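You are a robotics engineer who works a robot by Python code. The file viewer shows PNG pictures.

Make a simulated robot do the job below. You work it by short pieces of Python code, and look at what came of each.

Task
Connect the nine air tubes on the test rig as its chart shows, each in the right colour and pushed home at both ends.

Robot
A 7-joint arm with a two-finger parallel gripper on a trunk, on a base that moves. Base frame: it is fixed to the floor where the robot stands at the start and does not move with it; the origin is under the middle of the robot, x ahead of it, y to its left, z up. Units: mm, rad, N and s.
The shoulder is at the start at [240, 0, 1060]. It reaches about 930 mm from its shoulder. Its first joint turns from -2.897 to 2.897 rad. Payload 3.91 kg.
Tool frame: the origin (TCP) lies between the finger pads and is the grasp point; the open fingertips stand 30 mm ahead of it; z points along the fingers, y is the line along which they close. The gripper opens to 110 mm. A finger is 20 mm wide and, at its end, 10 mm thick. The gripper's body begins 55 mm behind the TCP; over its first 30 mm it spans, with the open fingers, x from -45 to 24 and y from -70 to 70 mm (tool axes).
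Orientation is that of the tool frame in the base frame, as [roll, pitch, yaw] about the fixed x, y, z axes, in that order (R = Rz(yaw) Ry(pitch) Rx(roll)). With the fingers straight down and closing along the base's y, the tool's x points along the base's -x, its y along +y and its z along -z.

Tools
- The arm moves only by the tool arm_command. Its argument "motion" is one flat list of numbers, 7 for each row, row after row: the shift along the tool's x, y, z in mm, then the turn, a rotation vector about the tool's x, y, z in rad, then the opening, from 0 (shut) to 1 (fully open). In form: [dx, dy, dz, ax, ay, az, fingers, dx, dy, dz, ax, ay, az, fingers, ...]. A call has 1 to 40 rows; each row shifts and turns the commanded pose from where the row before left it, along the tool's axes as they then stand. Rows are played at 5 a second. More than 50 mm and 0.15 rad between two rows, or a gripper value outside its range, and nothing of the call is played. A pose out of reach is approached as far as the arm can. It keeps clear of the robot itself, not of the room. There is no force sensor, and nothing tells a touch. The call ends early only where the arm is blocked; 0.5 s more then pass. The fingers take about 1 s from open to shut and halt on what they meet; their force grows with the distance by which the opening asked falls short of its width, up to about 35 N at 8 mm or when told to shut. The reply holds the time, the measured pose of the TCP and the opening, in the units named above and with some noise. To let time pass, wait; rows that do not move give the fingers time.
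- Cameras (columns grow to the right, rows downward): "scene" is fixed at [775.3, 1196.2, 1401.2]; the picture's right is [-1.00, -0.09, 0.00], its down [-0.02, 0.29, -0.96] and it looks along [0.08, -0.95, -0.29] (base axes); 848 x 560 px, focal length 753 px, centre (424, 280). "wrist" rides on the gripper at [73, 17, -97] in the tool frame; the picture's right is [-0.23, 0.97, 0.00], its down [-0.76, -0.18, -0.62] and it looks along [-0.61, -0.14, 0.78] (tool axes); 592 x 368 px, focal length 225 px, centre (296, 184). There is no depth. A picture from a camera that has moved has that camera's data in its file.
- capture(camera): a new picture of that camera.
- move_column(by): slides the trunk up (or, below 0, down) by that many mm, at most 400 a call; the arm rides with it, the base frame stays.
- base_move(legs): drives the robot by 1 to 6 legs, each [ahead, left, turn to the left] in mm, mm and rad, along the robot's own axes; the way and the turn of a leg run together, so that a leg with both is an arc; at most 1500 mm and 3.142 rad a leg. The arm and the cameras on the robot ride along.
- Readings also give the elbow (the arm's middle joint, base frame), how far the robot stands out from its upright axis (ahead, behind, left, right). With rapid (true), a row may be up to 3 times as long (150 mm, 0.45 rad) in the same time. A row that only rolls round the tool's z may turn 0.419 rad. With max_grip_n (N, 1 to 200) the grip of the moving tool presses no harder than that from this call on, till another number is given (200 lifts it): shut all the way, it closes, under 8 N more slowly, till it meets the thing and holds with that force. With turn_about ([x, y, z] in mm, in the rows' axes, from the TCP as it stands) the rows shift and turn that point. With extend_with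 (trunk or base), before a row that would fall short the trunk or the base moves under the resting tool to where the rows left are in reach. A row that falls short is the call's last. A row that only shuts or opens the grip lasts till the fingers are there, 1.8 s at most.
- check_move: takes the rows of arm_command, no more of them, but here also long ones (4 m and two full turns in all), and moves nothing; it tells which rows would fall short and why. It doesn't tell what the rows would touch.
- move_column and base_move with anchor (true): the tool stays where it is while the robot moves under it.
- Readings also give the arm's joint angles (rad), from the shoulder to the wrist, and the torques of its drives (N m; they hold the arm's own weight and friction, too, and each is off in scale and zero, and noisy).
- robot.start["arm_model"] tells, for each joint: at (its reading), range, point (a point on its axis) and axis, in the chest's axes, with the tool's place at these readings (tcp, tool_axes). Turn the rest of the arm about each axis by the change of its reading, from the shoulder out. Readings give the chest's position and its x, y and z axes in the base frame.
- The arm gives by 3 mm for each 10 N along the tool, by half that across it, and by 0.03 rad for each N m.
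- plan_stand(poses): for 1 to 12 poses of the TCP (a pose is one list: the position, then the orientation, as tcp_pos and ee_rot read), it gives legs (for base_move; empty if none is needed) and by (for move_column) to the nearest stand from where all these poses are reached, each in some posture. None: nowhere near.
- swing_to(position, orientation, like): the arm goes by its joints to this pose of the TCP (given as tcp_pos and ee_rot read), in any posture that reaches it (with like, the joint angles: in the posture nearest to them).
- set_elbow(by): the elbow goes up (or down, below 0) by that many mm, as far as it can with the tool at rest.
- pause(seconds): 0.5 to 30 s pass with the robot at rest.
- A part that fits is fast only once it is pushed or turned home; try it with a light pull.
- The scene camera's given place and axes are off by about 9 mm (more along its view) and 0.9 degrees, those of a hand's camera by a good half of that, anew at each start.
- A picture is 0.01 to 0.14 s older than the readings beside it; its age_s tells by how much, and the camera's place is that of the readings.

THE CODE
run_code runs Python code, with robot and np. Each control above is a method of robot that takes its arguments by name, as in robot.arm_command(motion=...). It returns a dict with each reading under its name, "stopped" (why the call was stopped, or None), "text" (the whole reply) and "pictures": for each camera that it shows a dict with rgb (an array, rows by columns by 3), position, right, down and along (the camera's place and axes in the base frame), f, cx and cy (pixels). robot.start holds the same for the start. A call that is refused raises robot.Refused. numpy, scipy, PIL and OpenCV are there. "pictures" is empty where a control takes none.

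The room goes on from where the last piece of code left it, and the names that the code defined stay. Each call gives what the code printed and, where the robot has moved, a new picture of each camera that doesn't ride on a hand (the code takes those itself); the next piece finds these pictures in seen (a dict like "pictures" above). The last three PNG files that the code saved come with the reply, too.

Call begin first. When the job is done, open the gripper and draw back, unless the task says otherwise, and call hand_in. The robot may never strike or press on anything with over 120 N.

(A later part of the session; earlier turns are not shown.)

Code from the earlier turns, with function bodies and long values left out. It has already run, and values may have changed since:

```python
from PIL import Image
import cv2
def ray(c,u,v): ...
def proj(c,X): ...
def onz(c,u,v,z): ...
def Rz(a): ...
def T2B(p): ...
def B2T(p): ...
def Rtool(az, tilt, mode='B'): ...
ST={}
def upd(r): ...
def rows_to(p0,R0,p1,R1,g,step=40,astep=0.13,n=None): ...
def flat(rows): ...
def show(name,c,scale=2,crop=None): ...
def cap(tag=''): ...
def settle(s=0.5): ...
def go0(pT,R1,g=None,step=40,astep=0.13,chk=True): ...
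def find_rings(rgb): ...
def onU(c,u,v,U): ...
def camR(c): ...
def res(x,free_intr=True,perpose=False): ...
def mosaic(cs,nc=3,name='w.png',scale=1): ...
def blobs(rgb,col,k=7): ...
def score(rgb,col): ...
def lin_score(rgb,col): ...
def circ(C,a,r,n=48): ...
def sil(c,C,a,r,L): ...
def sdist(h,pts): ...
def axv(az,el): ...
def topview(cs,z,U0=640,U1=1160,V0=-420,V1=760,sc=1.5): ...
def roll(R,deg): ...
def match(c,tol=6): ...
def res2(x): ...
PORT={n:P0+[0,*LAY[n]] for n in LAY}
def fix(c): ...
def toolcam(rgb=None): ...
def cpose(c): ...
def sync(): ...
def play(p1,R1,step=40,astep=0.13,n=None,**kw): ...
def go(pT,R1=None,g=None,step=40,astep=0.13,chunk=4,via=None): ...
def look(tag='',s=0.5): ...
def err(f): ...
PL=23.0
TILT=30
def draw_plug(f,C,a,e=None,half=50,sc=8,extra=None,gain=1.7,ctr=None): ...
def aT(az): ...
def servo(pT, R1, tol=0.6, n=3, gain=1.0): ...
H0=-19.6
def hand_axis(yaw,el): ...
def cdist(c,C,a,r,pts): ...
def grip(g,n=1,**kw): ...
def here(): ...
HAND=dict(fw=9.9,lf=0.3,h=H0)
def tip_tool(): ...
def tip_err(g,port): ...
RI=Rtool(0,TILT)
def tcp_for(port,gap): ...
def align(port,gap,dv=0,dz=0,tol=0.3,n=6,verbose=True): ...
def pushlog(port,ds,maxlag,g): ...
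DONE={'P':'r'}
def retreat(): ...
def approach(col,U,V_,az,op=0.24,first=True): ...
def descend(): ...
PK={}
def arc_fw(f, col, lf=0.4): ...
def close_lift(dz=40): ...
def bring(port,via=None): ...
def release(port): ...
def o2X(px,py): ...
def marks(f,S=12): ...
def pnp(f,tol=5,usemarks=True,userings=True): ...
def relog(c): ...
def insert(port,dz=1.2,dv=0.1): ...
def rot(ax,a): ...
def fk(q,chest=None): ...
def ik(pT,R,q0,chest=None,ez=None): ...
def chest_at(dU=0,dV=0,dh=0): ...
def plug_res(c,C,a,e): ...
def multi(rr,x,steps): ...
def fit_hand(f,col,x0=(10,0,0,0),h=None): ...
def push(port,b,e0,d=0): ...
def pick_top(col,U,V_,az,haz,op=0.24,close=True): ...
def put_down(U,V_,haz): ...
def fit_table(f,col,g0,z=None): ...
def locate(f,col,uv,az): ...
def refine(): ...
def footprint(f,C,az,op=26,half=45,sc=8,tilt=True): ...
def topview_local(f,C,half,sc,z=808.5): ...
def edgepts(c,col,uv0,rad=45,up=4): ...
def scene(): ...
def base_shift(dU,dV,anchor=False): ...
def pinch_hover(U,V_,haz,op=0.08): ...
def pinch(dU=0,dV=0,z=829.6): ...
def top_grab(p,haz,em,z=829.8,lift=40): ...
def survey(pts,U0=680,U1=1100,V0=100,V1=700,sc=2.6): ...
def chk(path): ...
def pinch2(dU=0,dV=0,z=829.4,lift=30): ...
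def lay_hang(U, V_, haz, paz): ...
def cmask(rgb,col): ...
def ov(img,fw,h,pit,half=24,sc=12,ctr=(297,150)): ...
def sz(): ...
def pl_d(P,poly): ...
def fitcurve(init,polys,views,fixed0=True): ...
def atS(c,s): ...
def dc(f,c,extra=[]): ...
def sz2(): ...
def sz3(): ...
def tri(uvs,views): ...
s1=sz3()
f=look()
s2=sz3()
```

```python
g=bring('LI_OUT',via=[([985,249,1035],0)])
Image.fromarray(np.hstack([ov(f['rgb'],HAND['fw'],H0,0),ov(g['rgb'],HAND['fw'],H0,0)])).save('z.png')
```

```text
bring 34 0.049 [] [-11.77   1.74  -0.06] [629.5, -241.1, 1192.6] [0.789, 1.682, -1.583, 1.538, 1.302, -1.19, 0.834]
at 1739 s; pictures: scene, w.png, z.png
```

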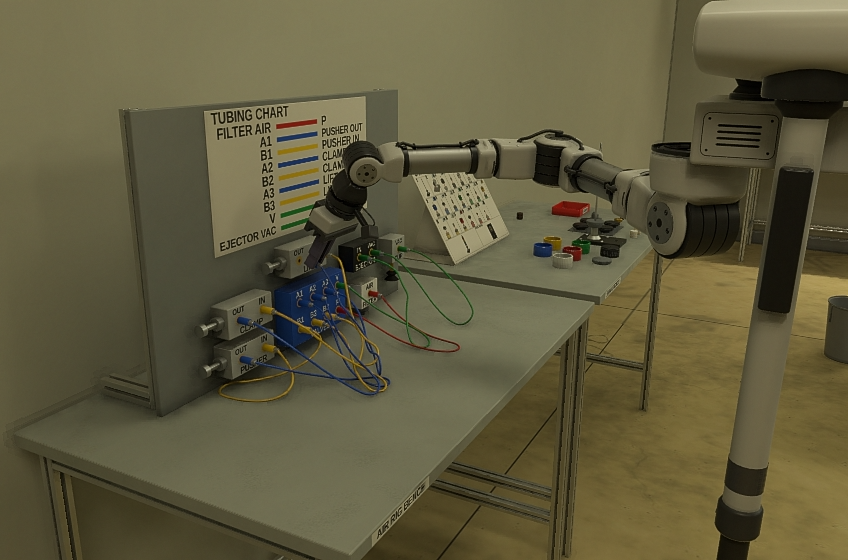

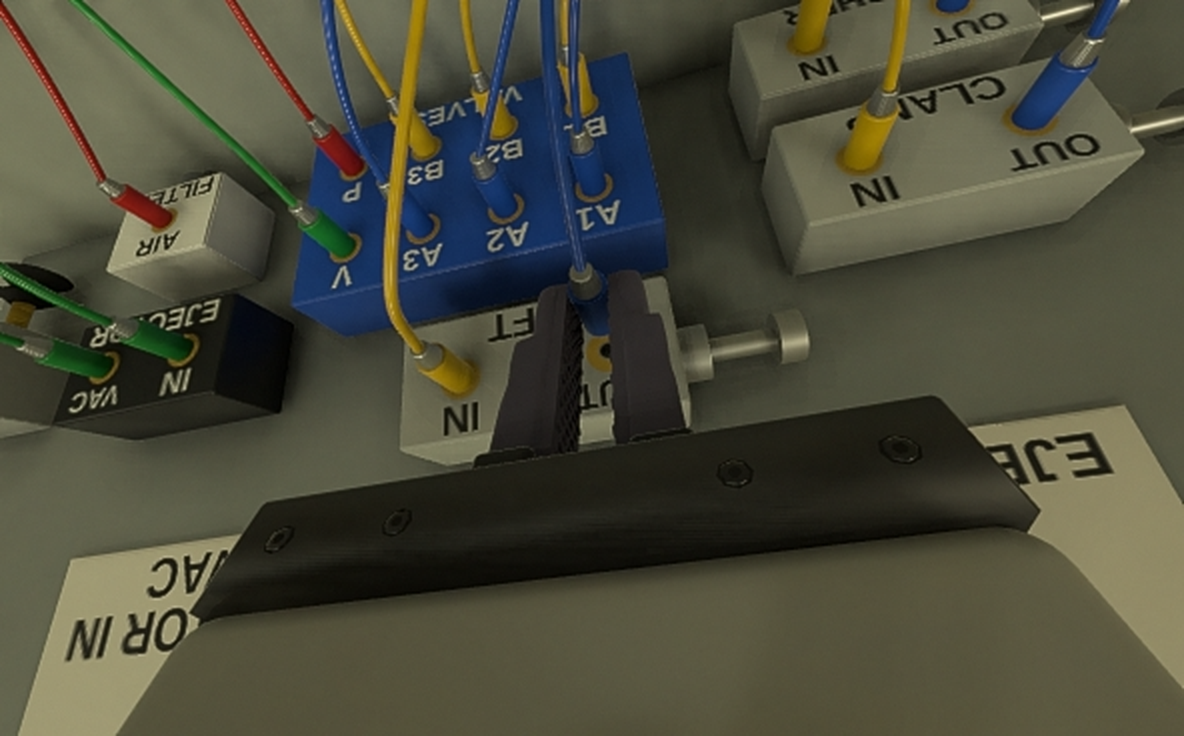

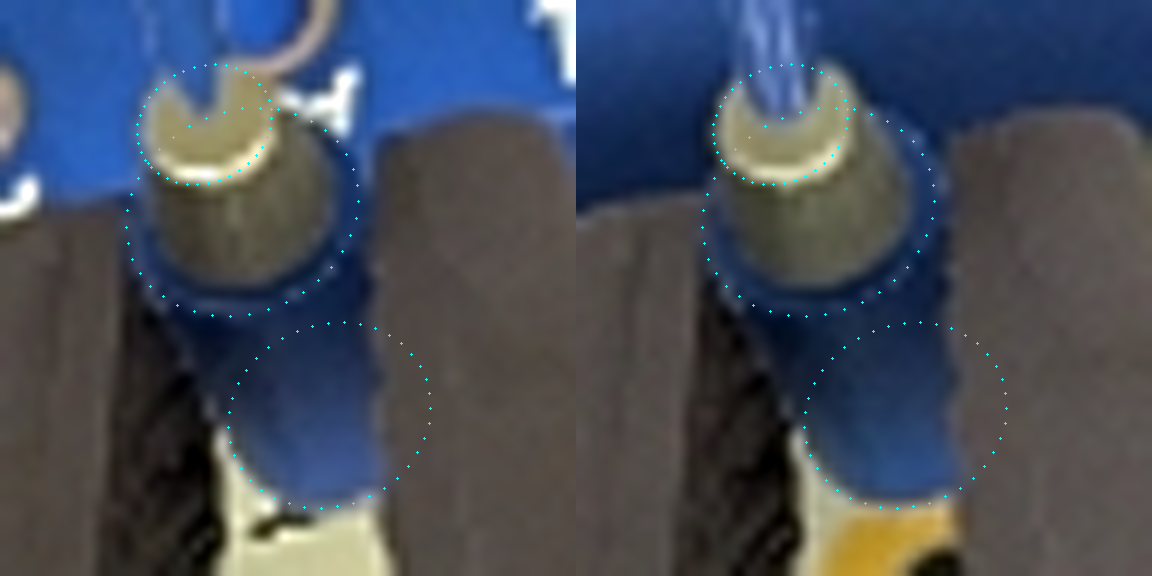

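```python
insert('LI_OUT',dz=1.5); release('LI_OUT'); print(DONE,len(DONE))
```

```text
start [-3.05  0.1   1.51] 33
 depth/lag -0.8/-0.2 1.2/-0.2 2.3/0.6 2.9/2.0 4.4/2.5 5.2/3.7 6.1/4.9 9.7/3.2 10.2/4.7 10.3/6.7 [10.26  0.19  1.92]
 pull [10.17  0.19  2.05] [-0.0022 -0.0068 -0.0016]
 reseat [10.25  0.18  1.92]
{'P': 'r', 'FILTER': 'r', 'B3': 'y', 'B1': 'y', 'PU_IN': 'y', 'EJ_VAC': 'g', 'B2': 'y', 'CUP': 'g', 'V': 'g', 'EJ_IN': 'g', 'A1': 'b', 'PU_OUT': 'b', 'CL_IN': 'y', 'CL_OUT': 'b', 'A2': 'b', 'A3': 'b', 'LI_IN': 'y', 'LI_OUT': 'b'} 18
at 1758 s; pictures: scene, z.png, w.png
```

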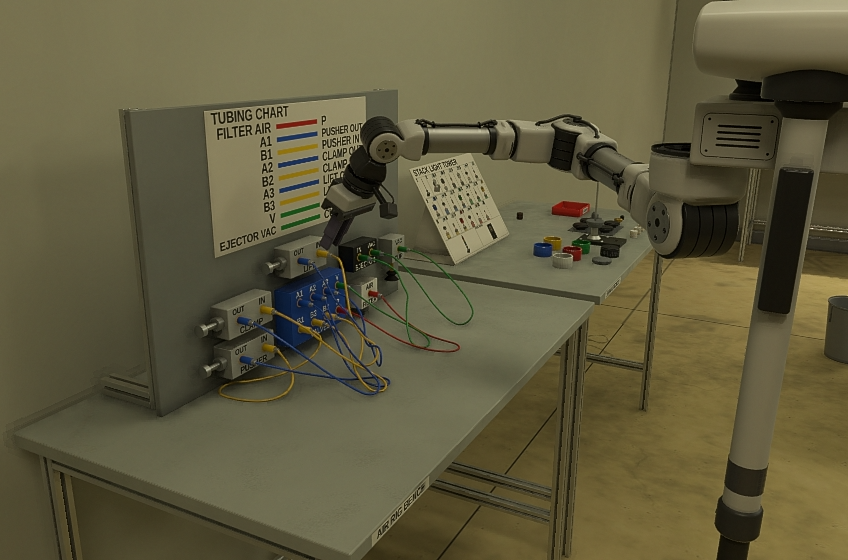

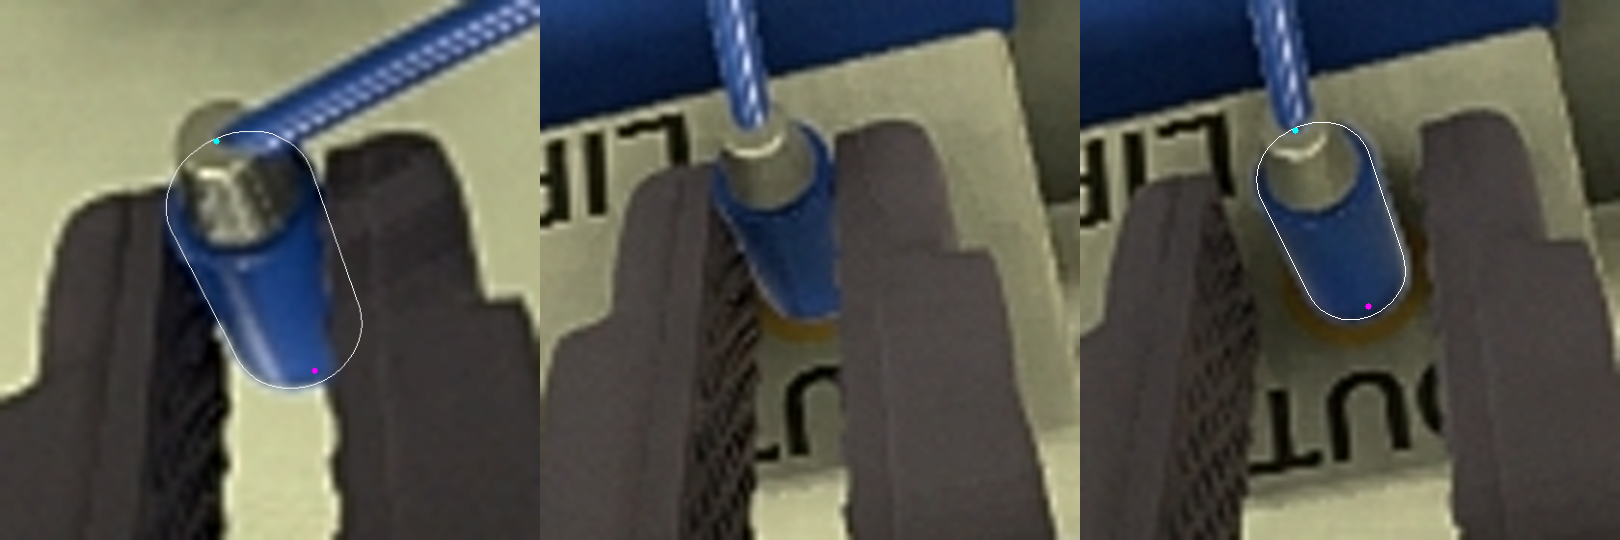

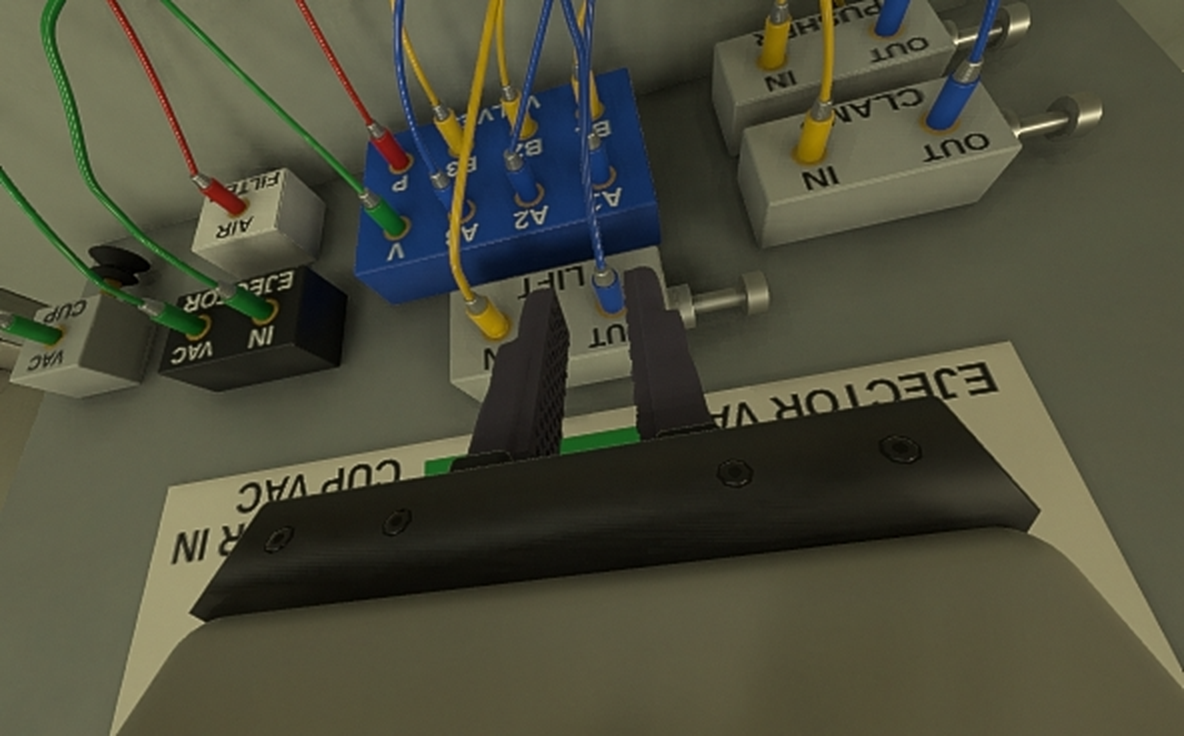

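```python
CK=[]
def view(p,az,t):
    go(p,Rtool(az,t),g=1.0,step=30);g=pnp(look());CK.append(g);print(p,g['n'],round(g['rms'],3),g['e'][:3].round(1))
go([980,260,1080],Rtool(0,25))
view([1010,330,1065],0,20)
view([970,520,1020],-30,30)
view([990,540,920],-55,35)
go([940,520,1070],Rtool(-20,25))
view([1010,100,1065],0,20)
view([1010,-70,1050],0,20)
view([990,-220,1010],30,30)
for i in (2,5): show(f'v{i}.png',CK[i])
```

```text
[1010, 330, 1065] 7 0.033 [-0.6  0.6  0.1]
[970, 520, 1020] 0 9 [0. 0. 0.]
[990, 540, 920] 0 9 [0. 0. 0.]
[1010, 100, 1065] 11 0.034 [-0.1  0.2 -0.3]
[1010, -70, 1050] 16 0.038 [-0.2  2.2 -0.5]
Traceback (most recent call last):
  File "code180", line 12, in <module>
    view([990,-220,1010],30,30)
    ~~~~^^^^^^^^^^^^^^^^^^^^^^^
  File "code180", line 4, in view
    go(p,Rtool(az,t),g=1.0,step=30);g=pnp(look());CK.append(g);print(p,g['n'],round(g['rms'],3),g['e'][:3].round(1))
    ~~^^^^^^^^^^^^^^^^^^^^^^^^^^^^^
  File "code20", line 20, in go
    if 'every row is in reach' not in c['text']: raise RuntimeError('not reachable: '+c['text'])
                                                 ^^^^^^^^^^^^^^^^^^^^^^^^^^^^^^^^^^^^^^^^^^^^^^^
RuntimeError: not reachable: would fall short: row 6 (row 6: the arm is stretched; short by 6.0 mm and 0.017 rad; no clear posture reaches the last pose from here; it does with the base 100.0 mm ahead and 0.0 to the left; it does with the tool turned by [-0.454, -0.052, -0.262] rad about the base axes; with extend_with the robot looks for a place from which the rows are in reach)
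at 1776 s; pictures: scene
```

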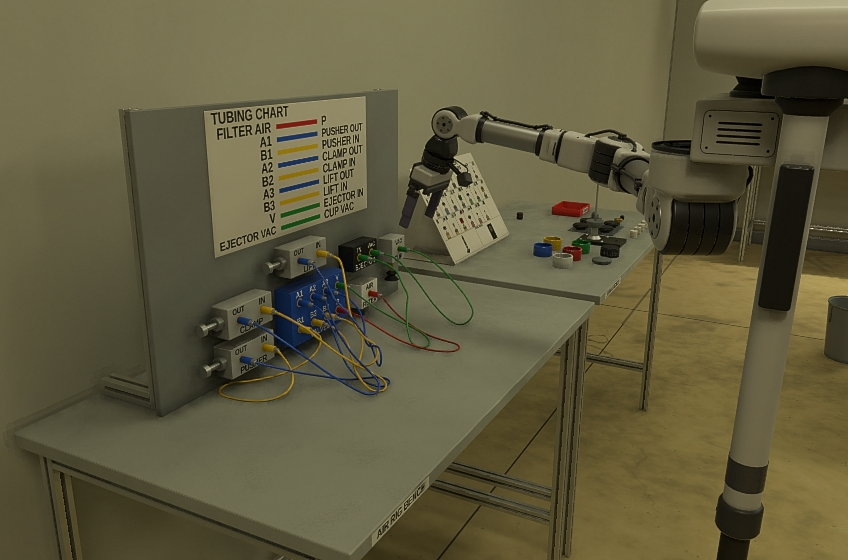

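```python
go([900,0,1080],Rtool(0,20))
base_shift(60,-150)
view([1000,-230,1010],30,30)
view([1010,-250,930],55,35)
go([940,-230,1060],Rtool(20,20))
def inimg(g,X):
    if (X-g['position'])@g['along']<30: return None
    u=proj(g,X);return u if 20<u[0]<572 and 20<u[1]<348 else None
def occl(g,u):
    # gripper body / open fingers in the wrist picture
    x,y=u*2
    if y>505-(x-265)*0.16-25 and 170<x<1060: return True
    if y>590: return True
    if 270<x<470 and y>295: return True
    if 745<x<980 and y>215: return True
    return False
tiles=[]
for n in PORT:
    C=T2B(PORT[n]-[PL/2,0,0]);c=[]
    for i,g in enumerate(CK):
        u=inimg(g,C)
        if u is None or occl(g,u): continue
        c.append((np.linalg.norm(proj(g,C+T2B([1,0,0]))-u),i))
    c.sort(reverse=True);row=[]
    for sens,i in c[:2]:
        g=CK[i];h=int(np.clip(sens*26,16,45));t=draw_plug(g,C,axv(0,0),half=h,sc=8);t=cv2.resize(t,(270,270),interpolation=cv2.INTER_AREA)[::-1,::-1].copy()
        cv2.putText(t,f'{n} v{i} {sens:.1f}',(4,16),0,0.5,(255,255,255),1);row.append(t)
    while len(row)<2: row.append(np.zeros((270,270,3),np.uint8))
    tiles.append(np.hstack(row))
Image.fromarray(np.vstack([np.hstack(tiles[k:k+3]) for k in range(0,9,3)])).save('a.png')
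Image.fromarray(np.vstack([np.hstack(tiles[k:k+3]) for k in range(9,18,3)])).save('b.png')
```

```text
base [215. 101.   0.] -0.389 [ 959. -148. 1080.] [406.4, -440.0, 1206.8] [1.421, 1.689, -1.382, 1.752, 1.597, -1.408, 0.37]
[1000, -230, 1010] 4 0.029 [0.3 1.  0.1]
[1010, -250, 930] 3 0.032 [-0.4  1.  -0.7]
at 1787 s; pictures: scene, a.png, b.png
```

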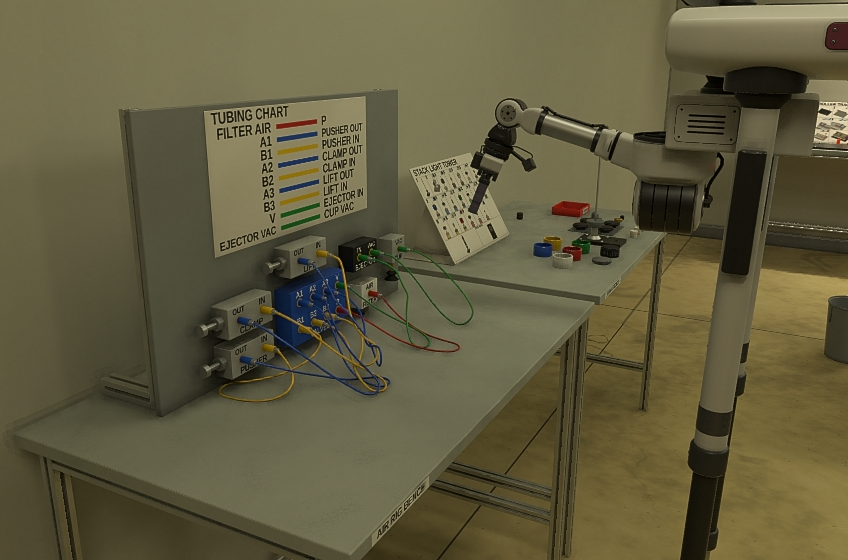

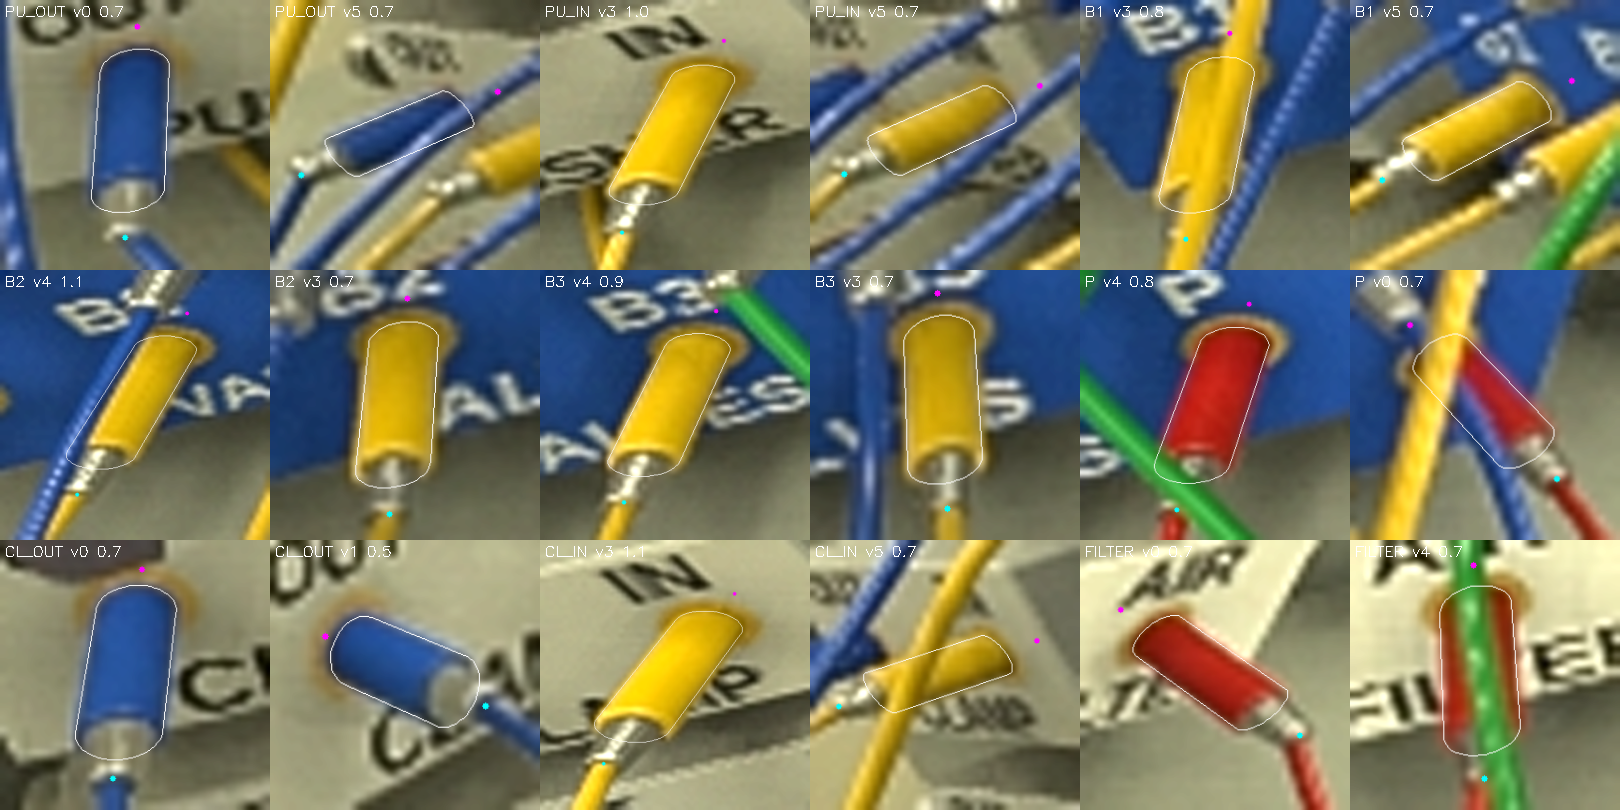

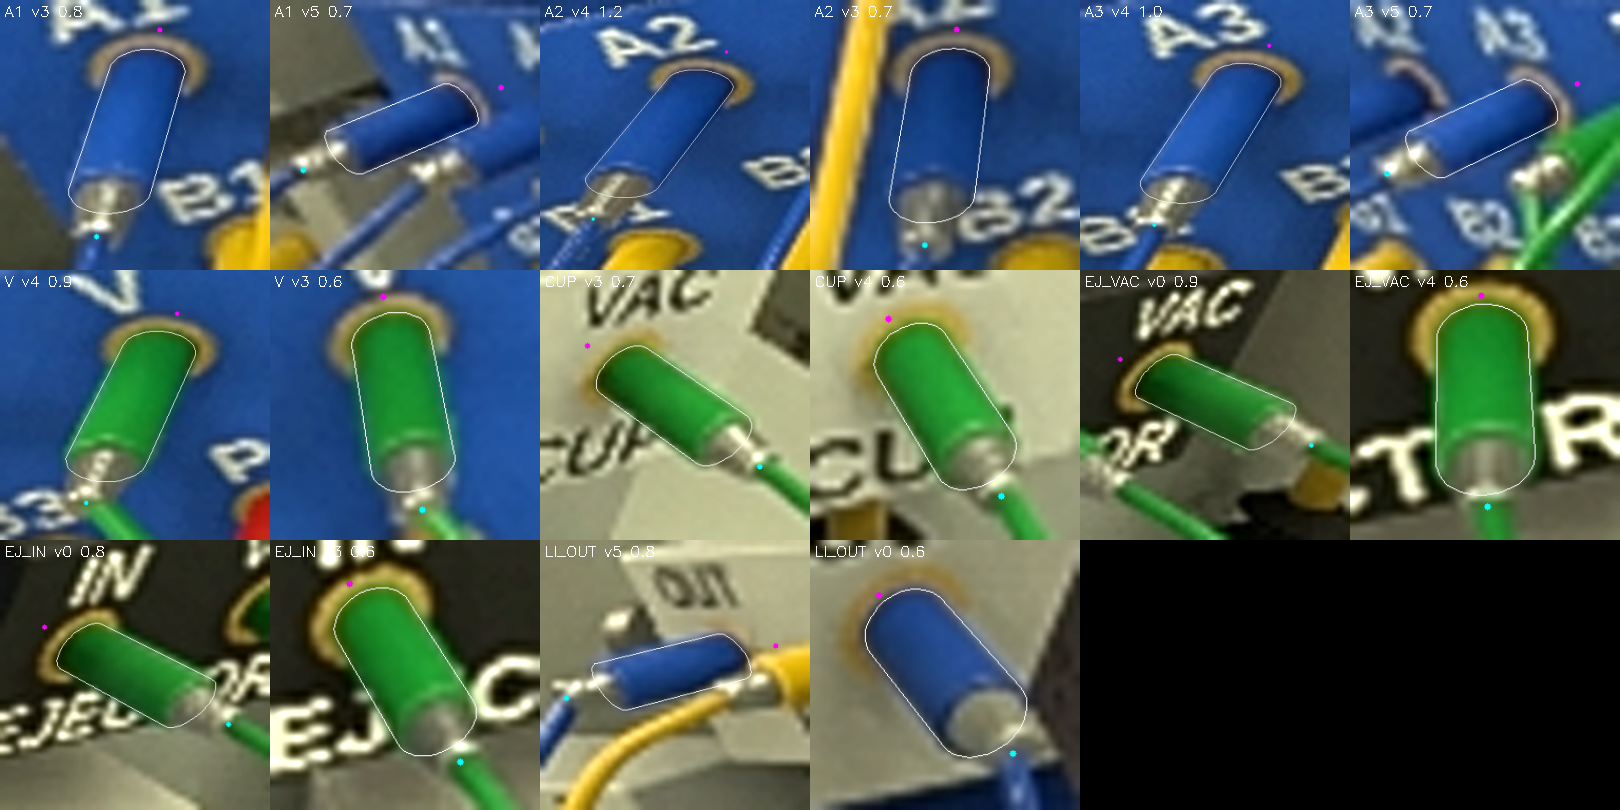

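```python
go([950,0,1090],Rtool(10,25))
t=[]
for p,az in (([985,90,1075],25),([985,260,1075],-25)):
    go(p,Rtool(az,30),g=1.0);g=pnp(look());print(g['n'])
    for n in ('LI_IN','LI_OUT'):
        t.append(cv2.resize(draw_plug(g,T2B(PORT[n]-[PL/2,0,0]),axv(0,0),half=30,sc=8)[::-1,::-1],(400,400)))
Image.fromarray(np.hstack(t)).save('a.png')
go([880,150,1120],Rtool(0,25))
go([800,-20,1120],Rtool(0,15))
base_shift(-120,0)
upd(robot.pause(seconds=3))
s=scene()['rgb']
Image.fromarray(s[85:425,180:500]).resize((1280,1360),Image.LANCZOS).save('z.png')
print(ST['r']['opening'],here())
```

```text
19
10
base [94. 98.  0.] -0.388 [ 679.  -20. 1120.] [249.0, -381.8, 1189.9] [1.539, 1.651, -1.059, 2.29, 1.787, -1.712, 0.81]
110.1 [ 678.73359745  -19.6048854  1119.53839958]
at 1802 s; pictures: scene, a.png, z.png
```

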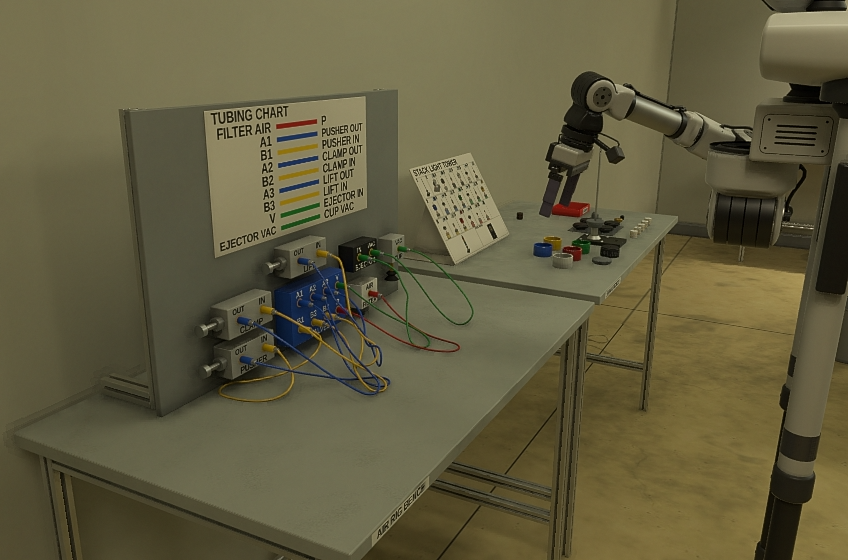

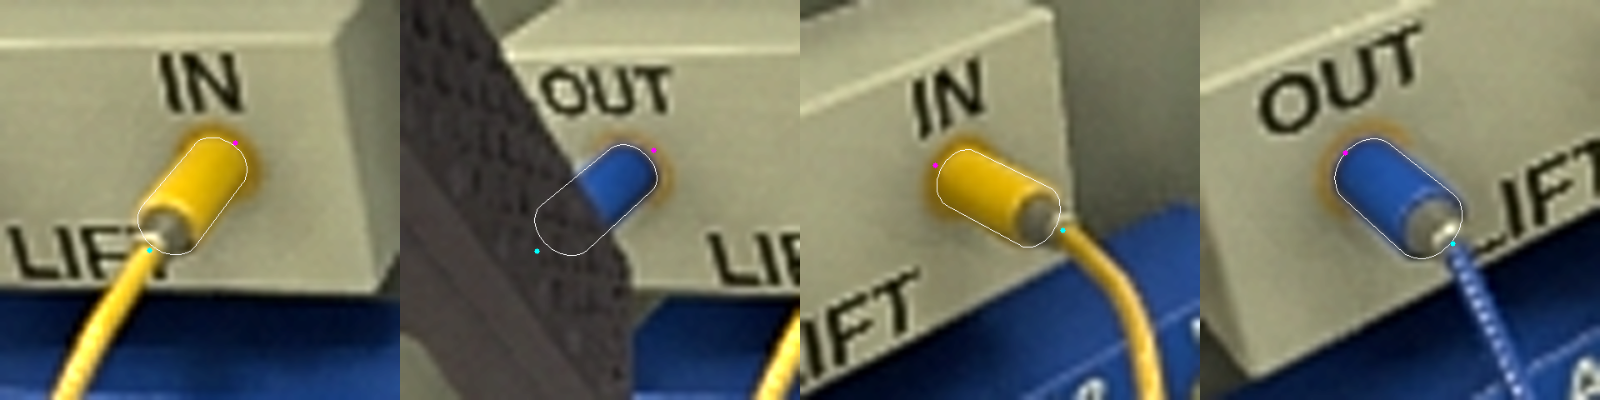

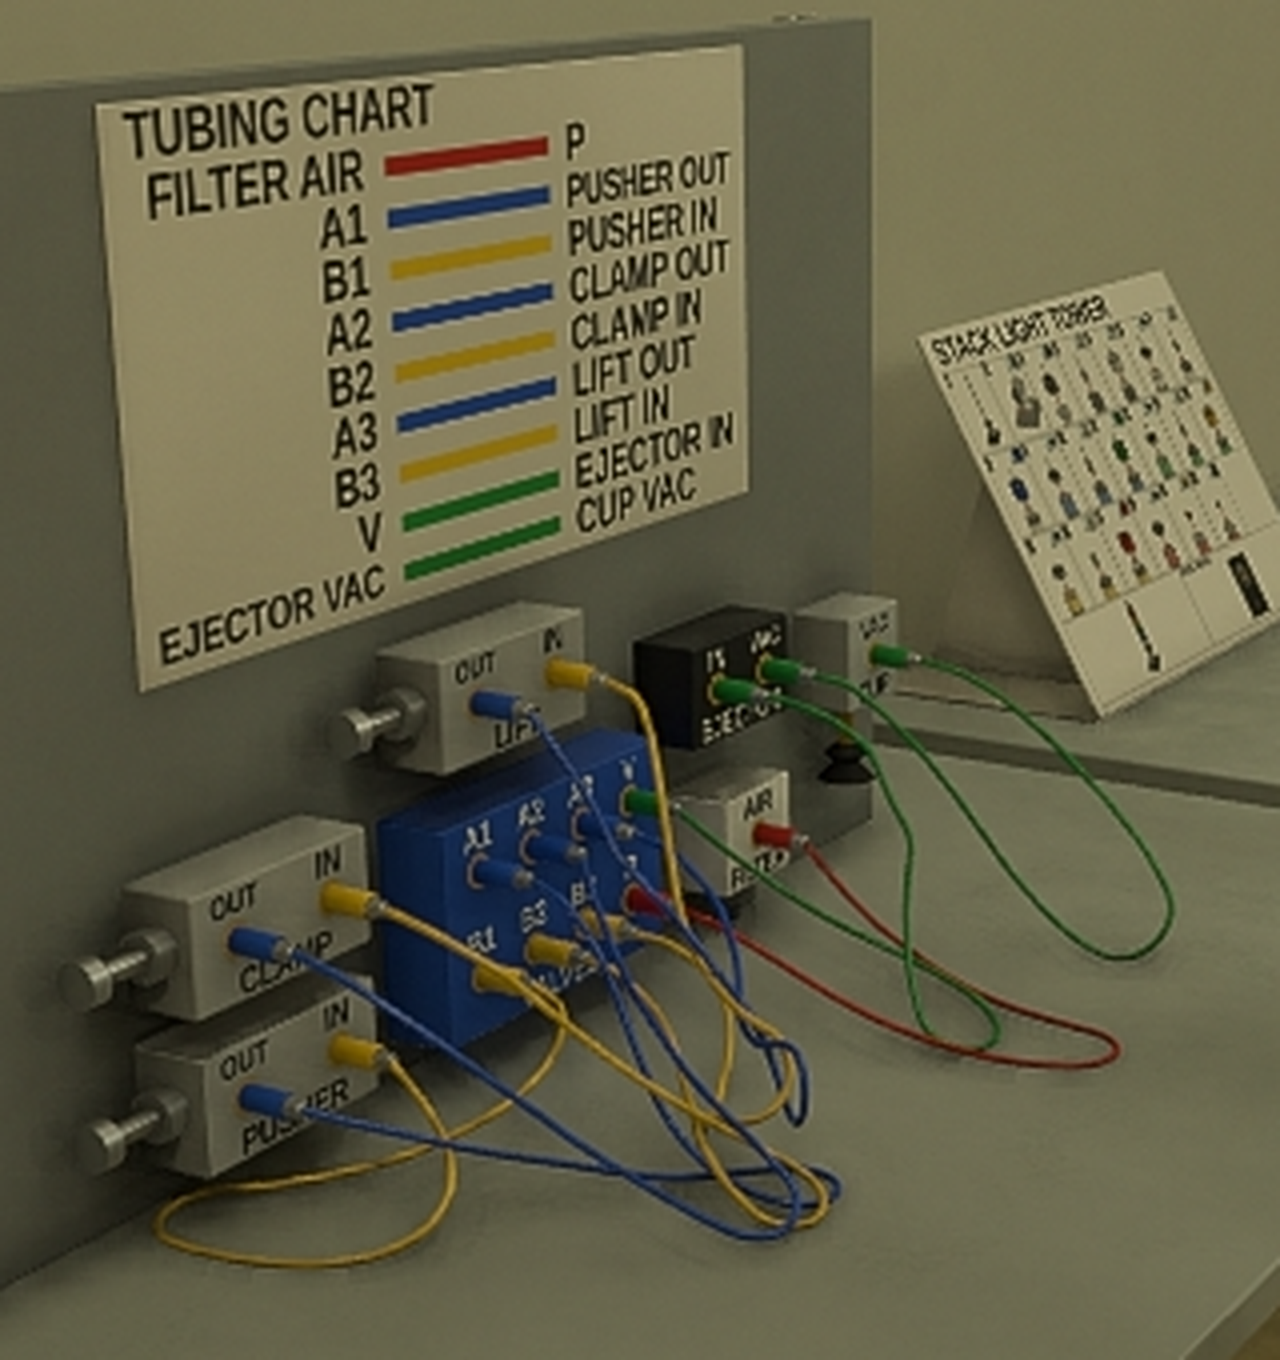

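Request:
hand_in()

```text
Handed in.
```

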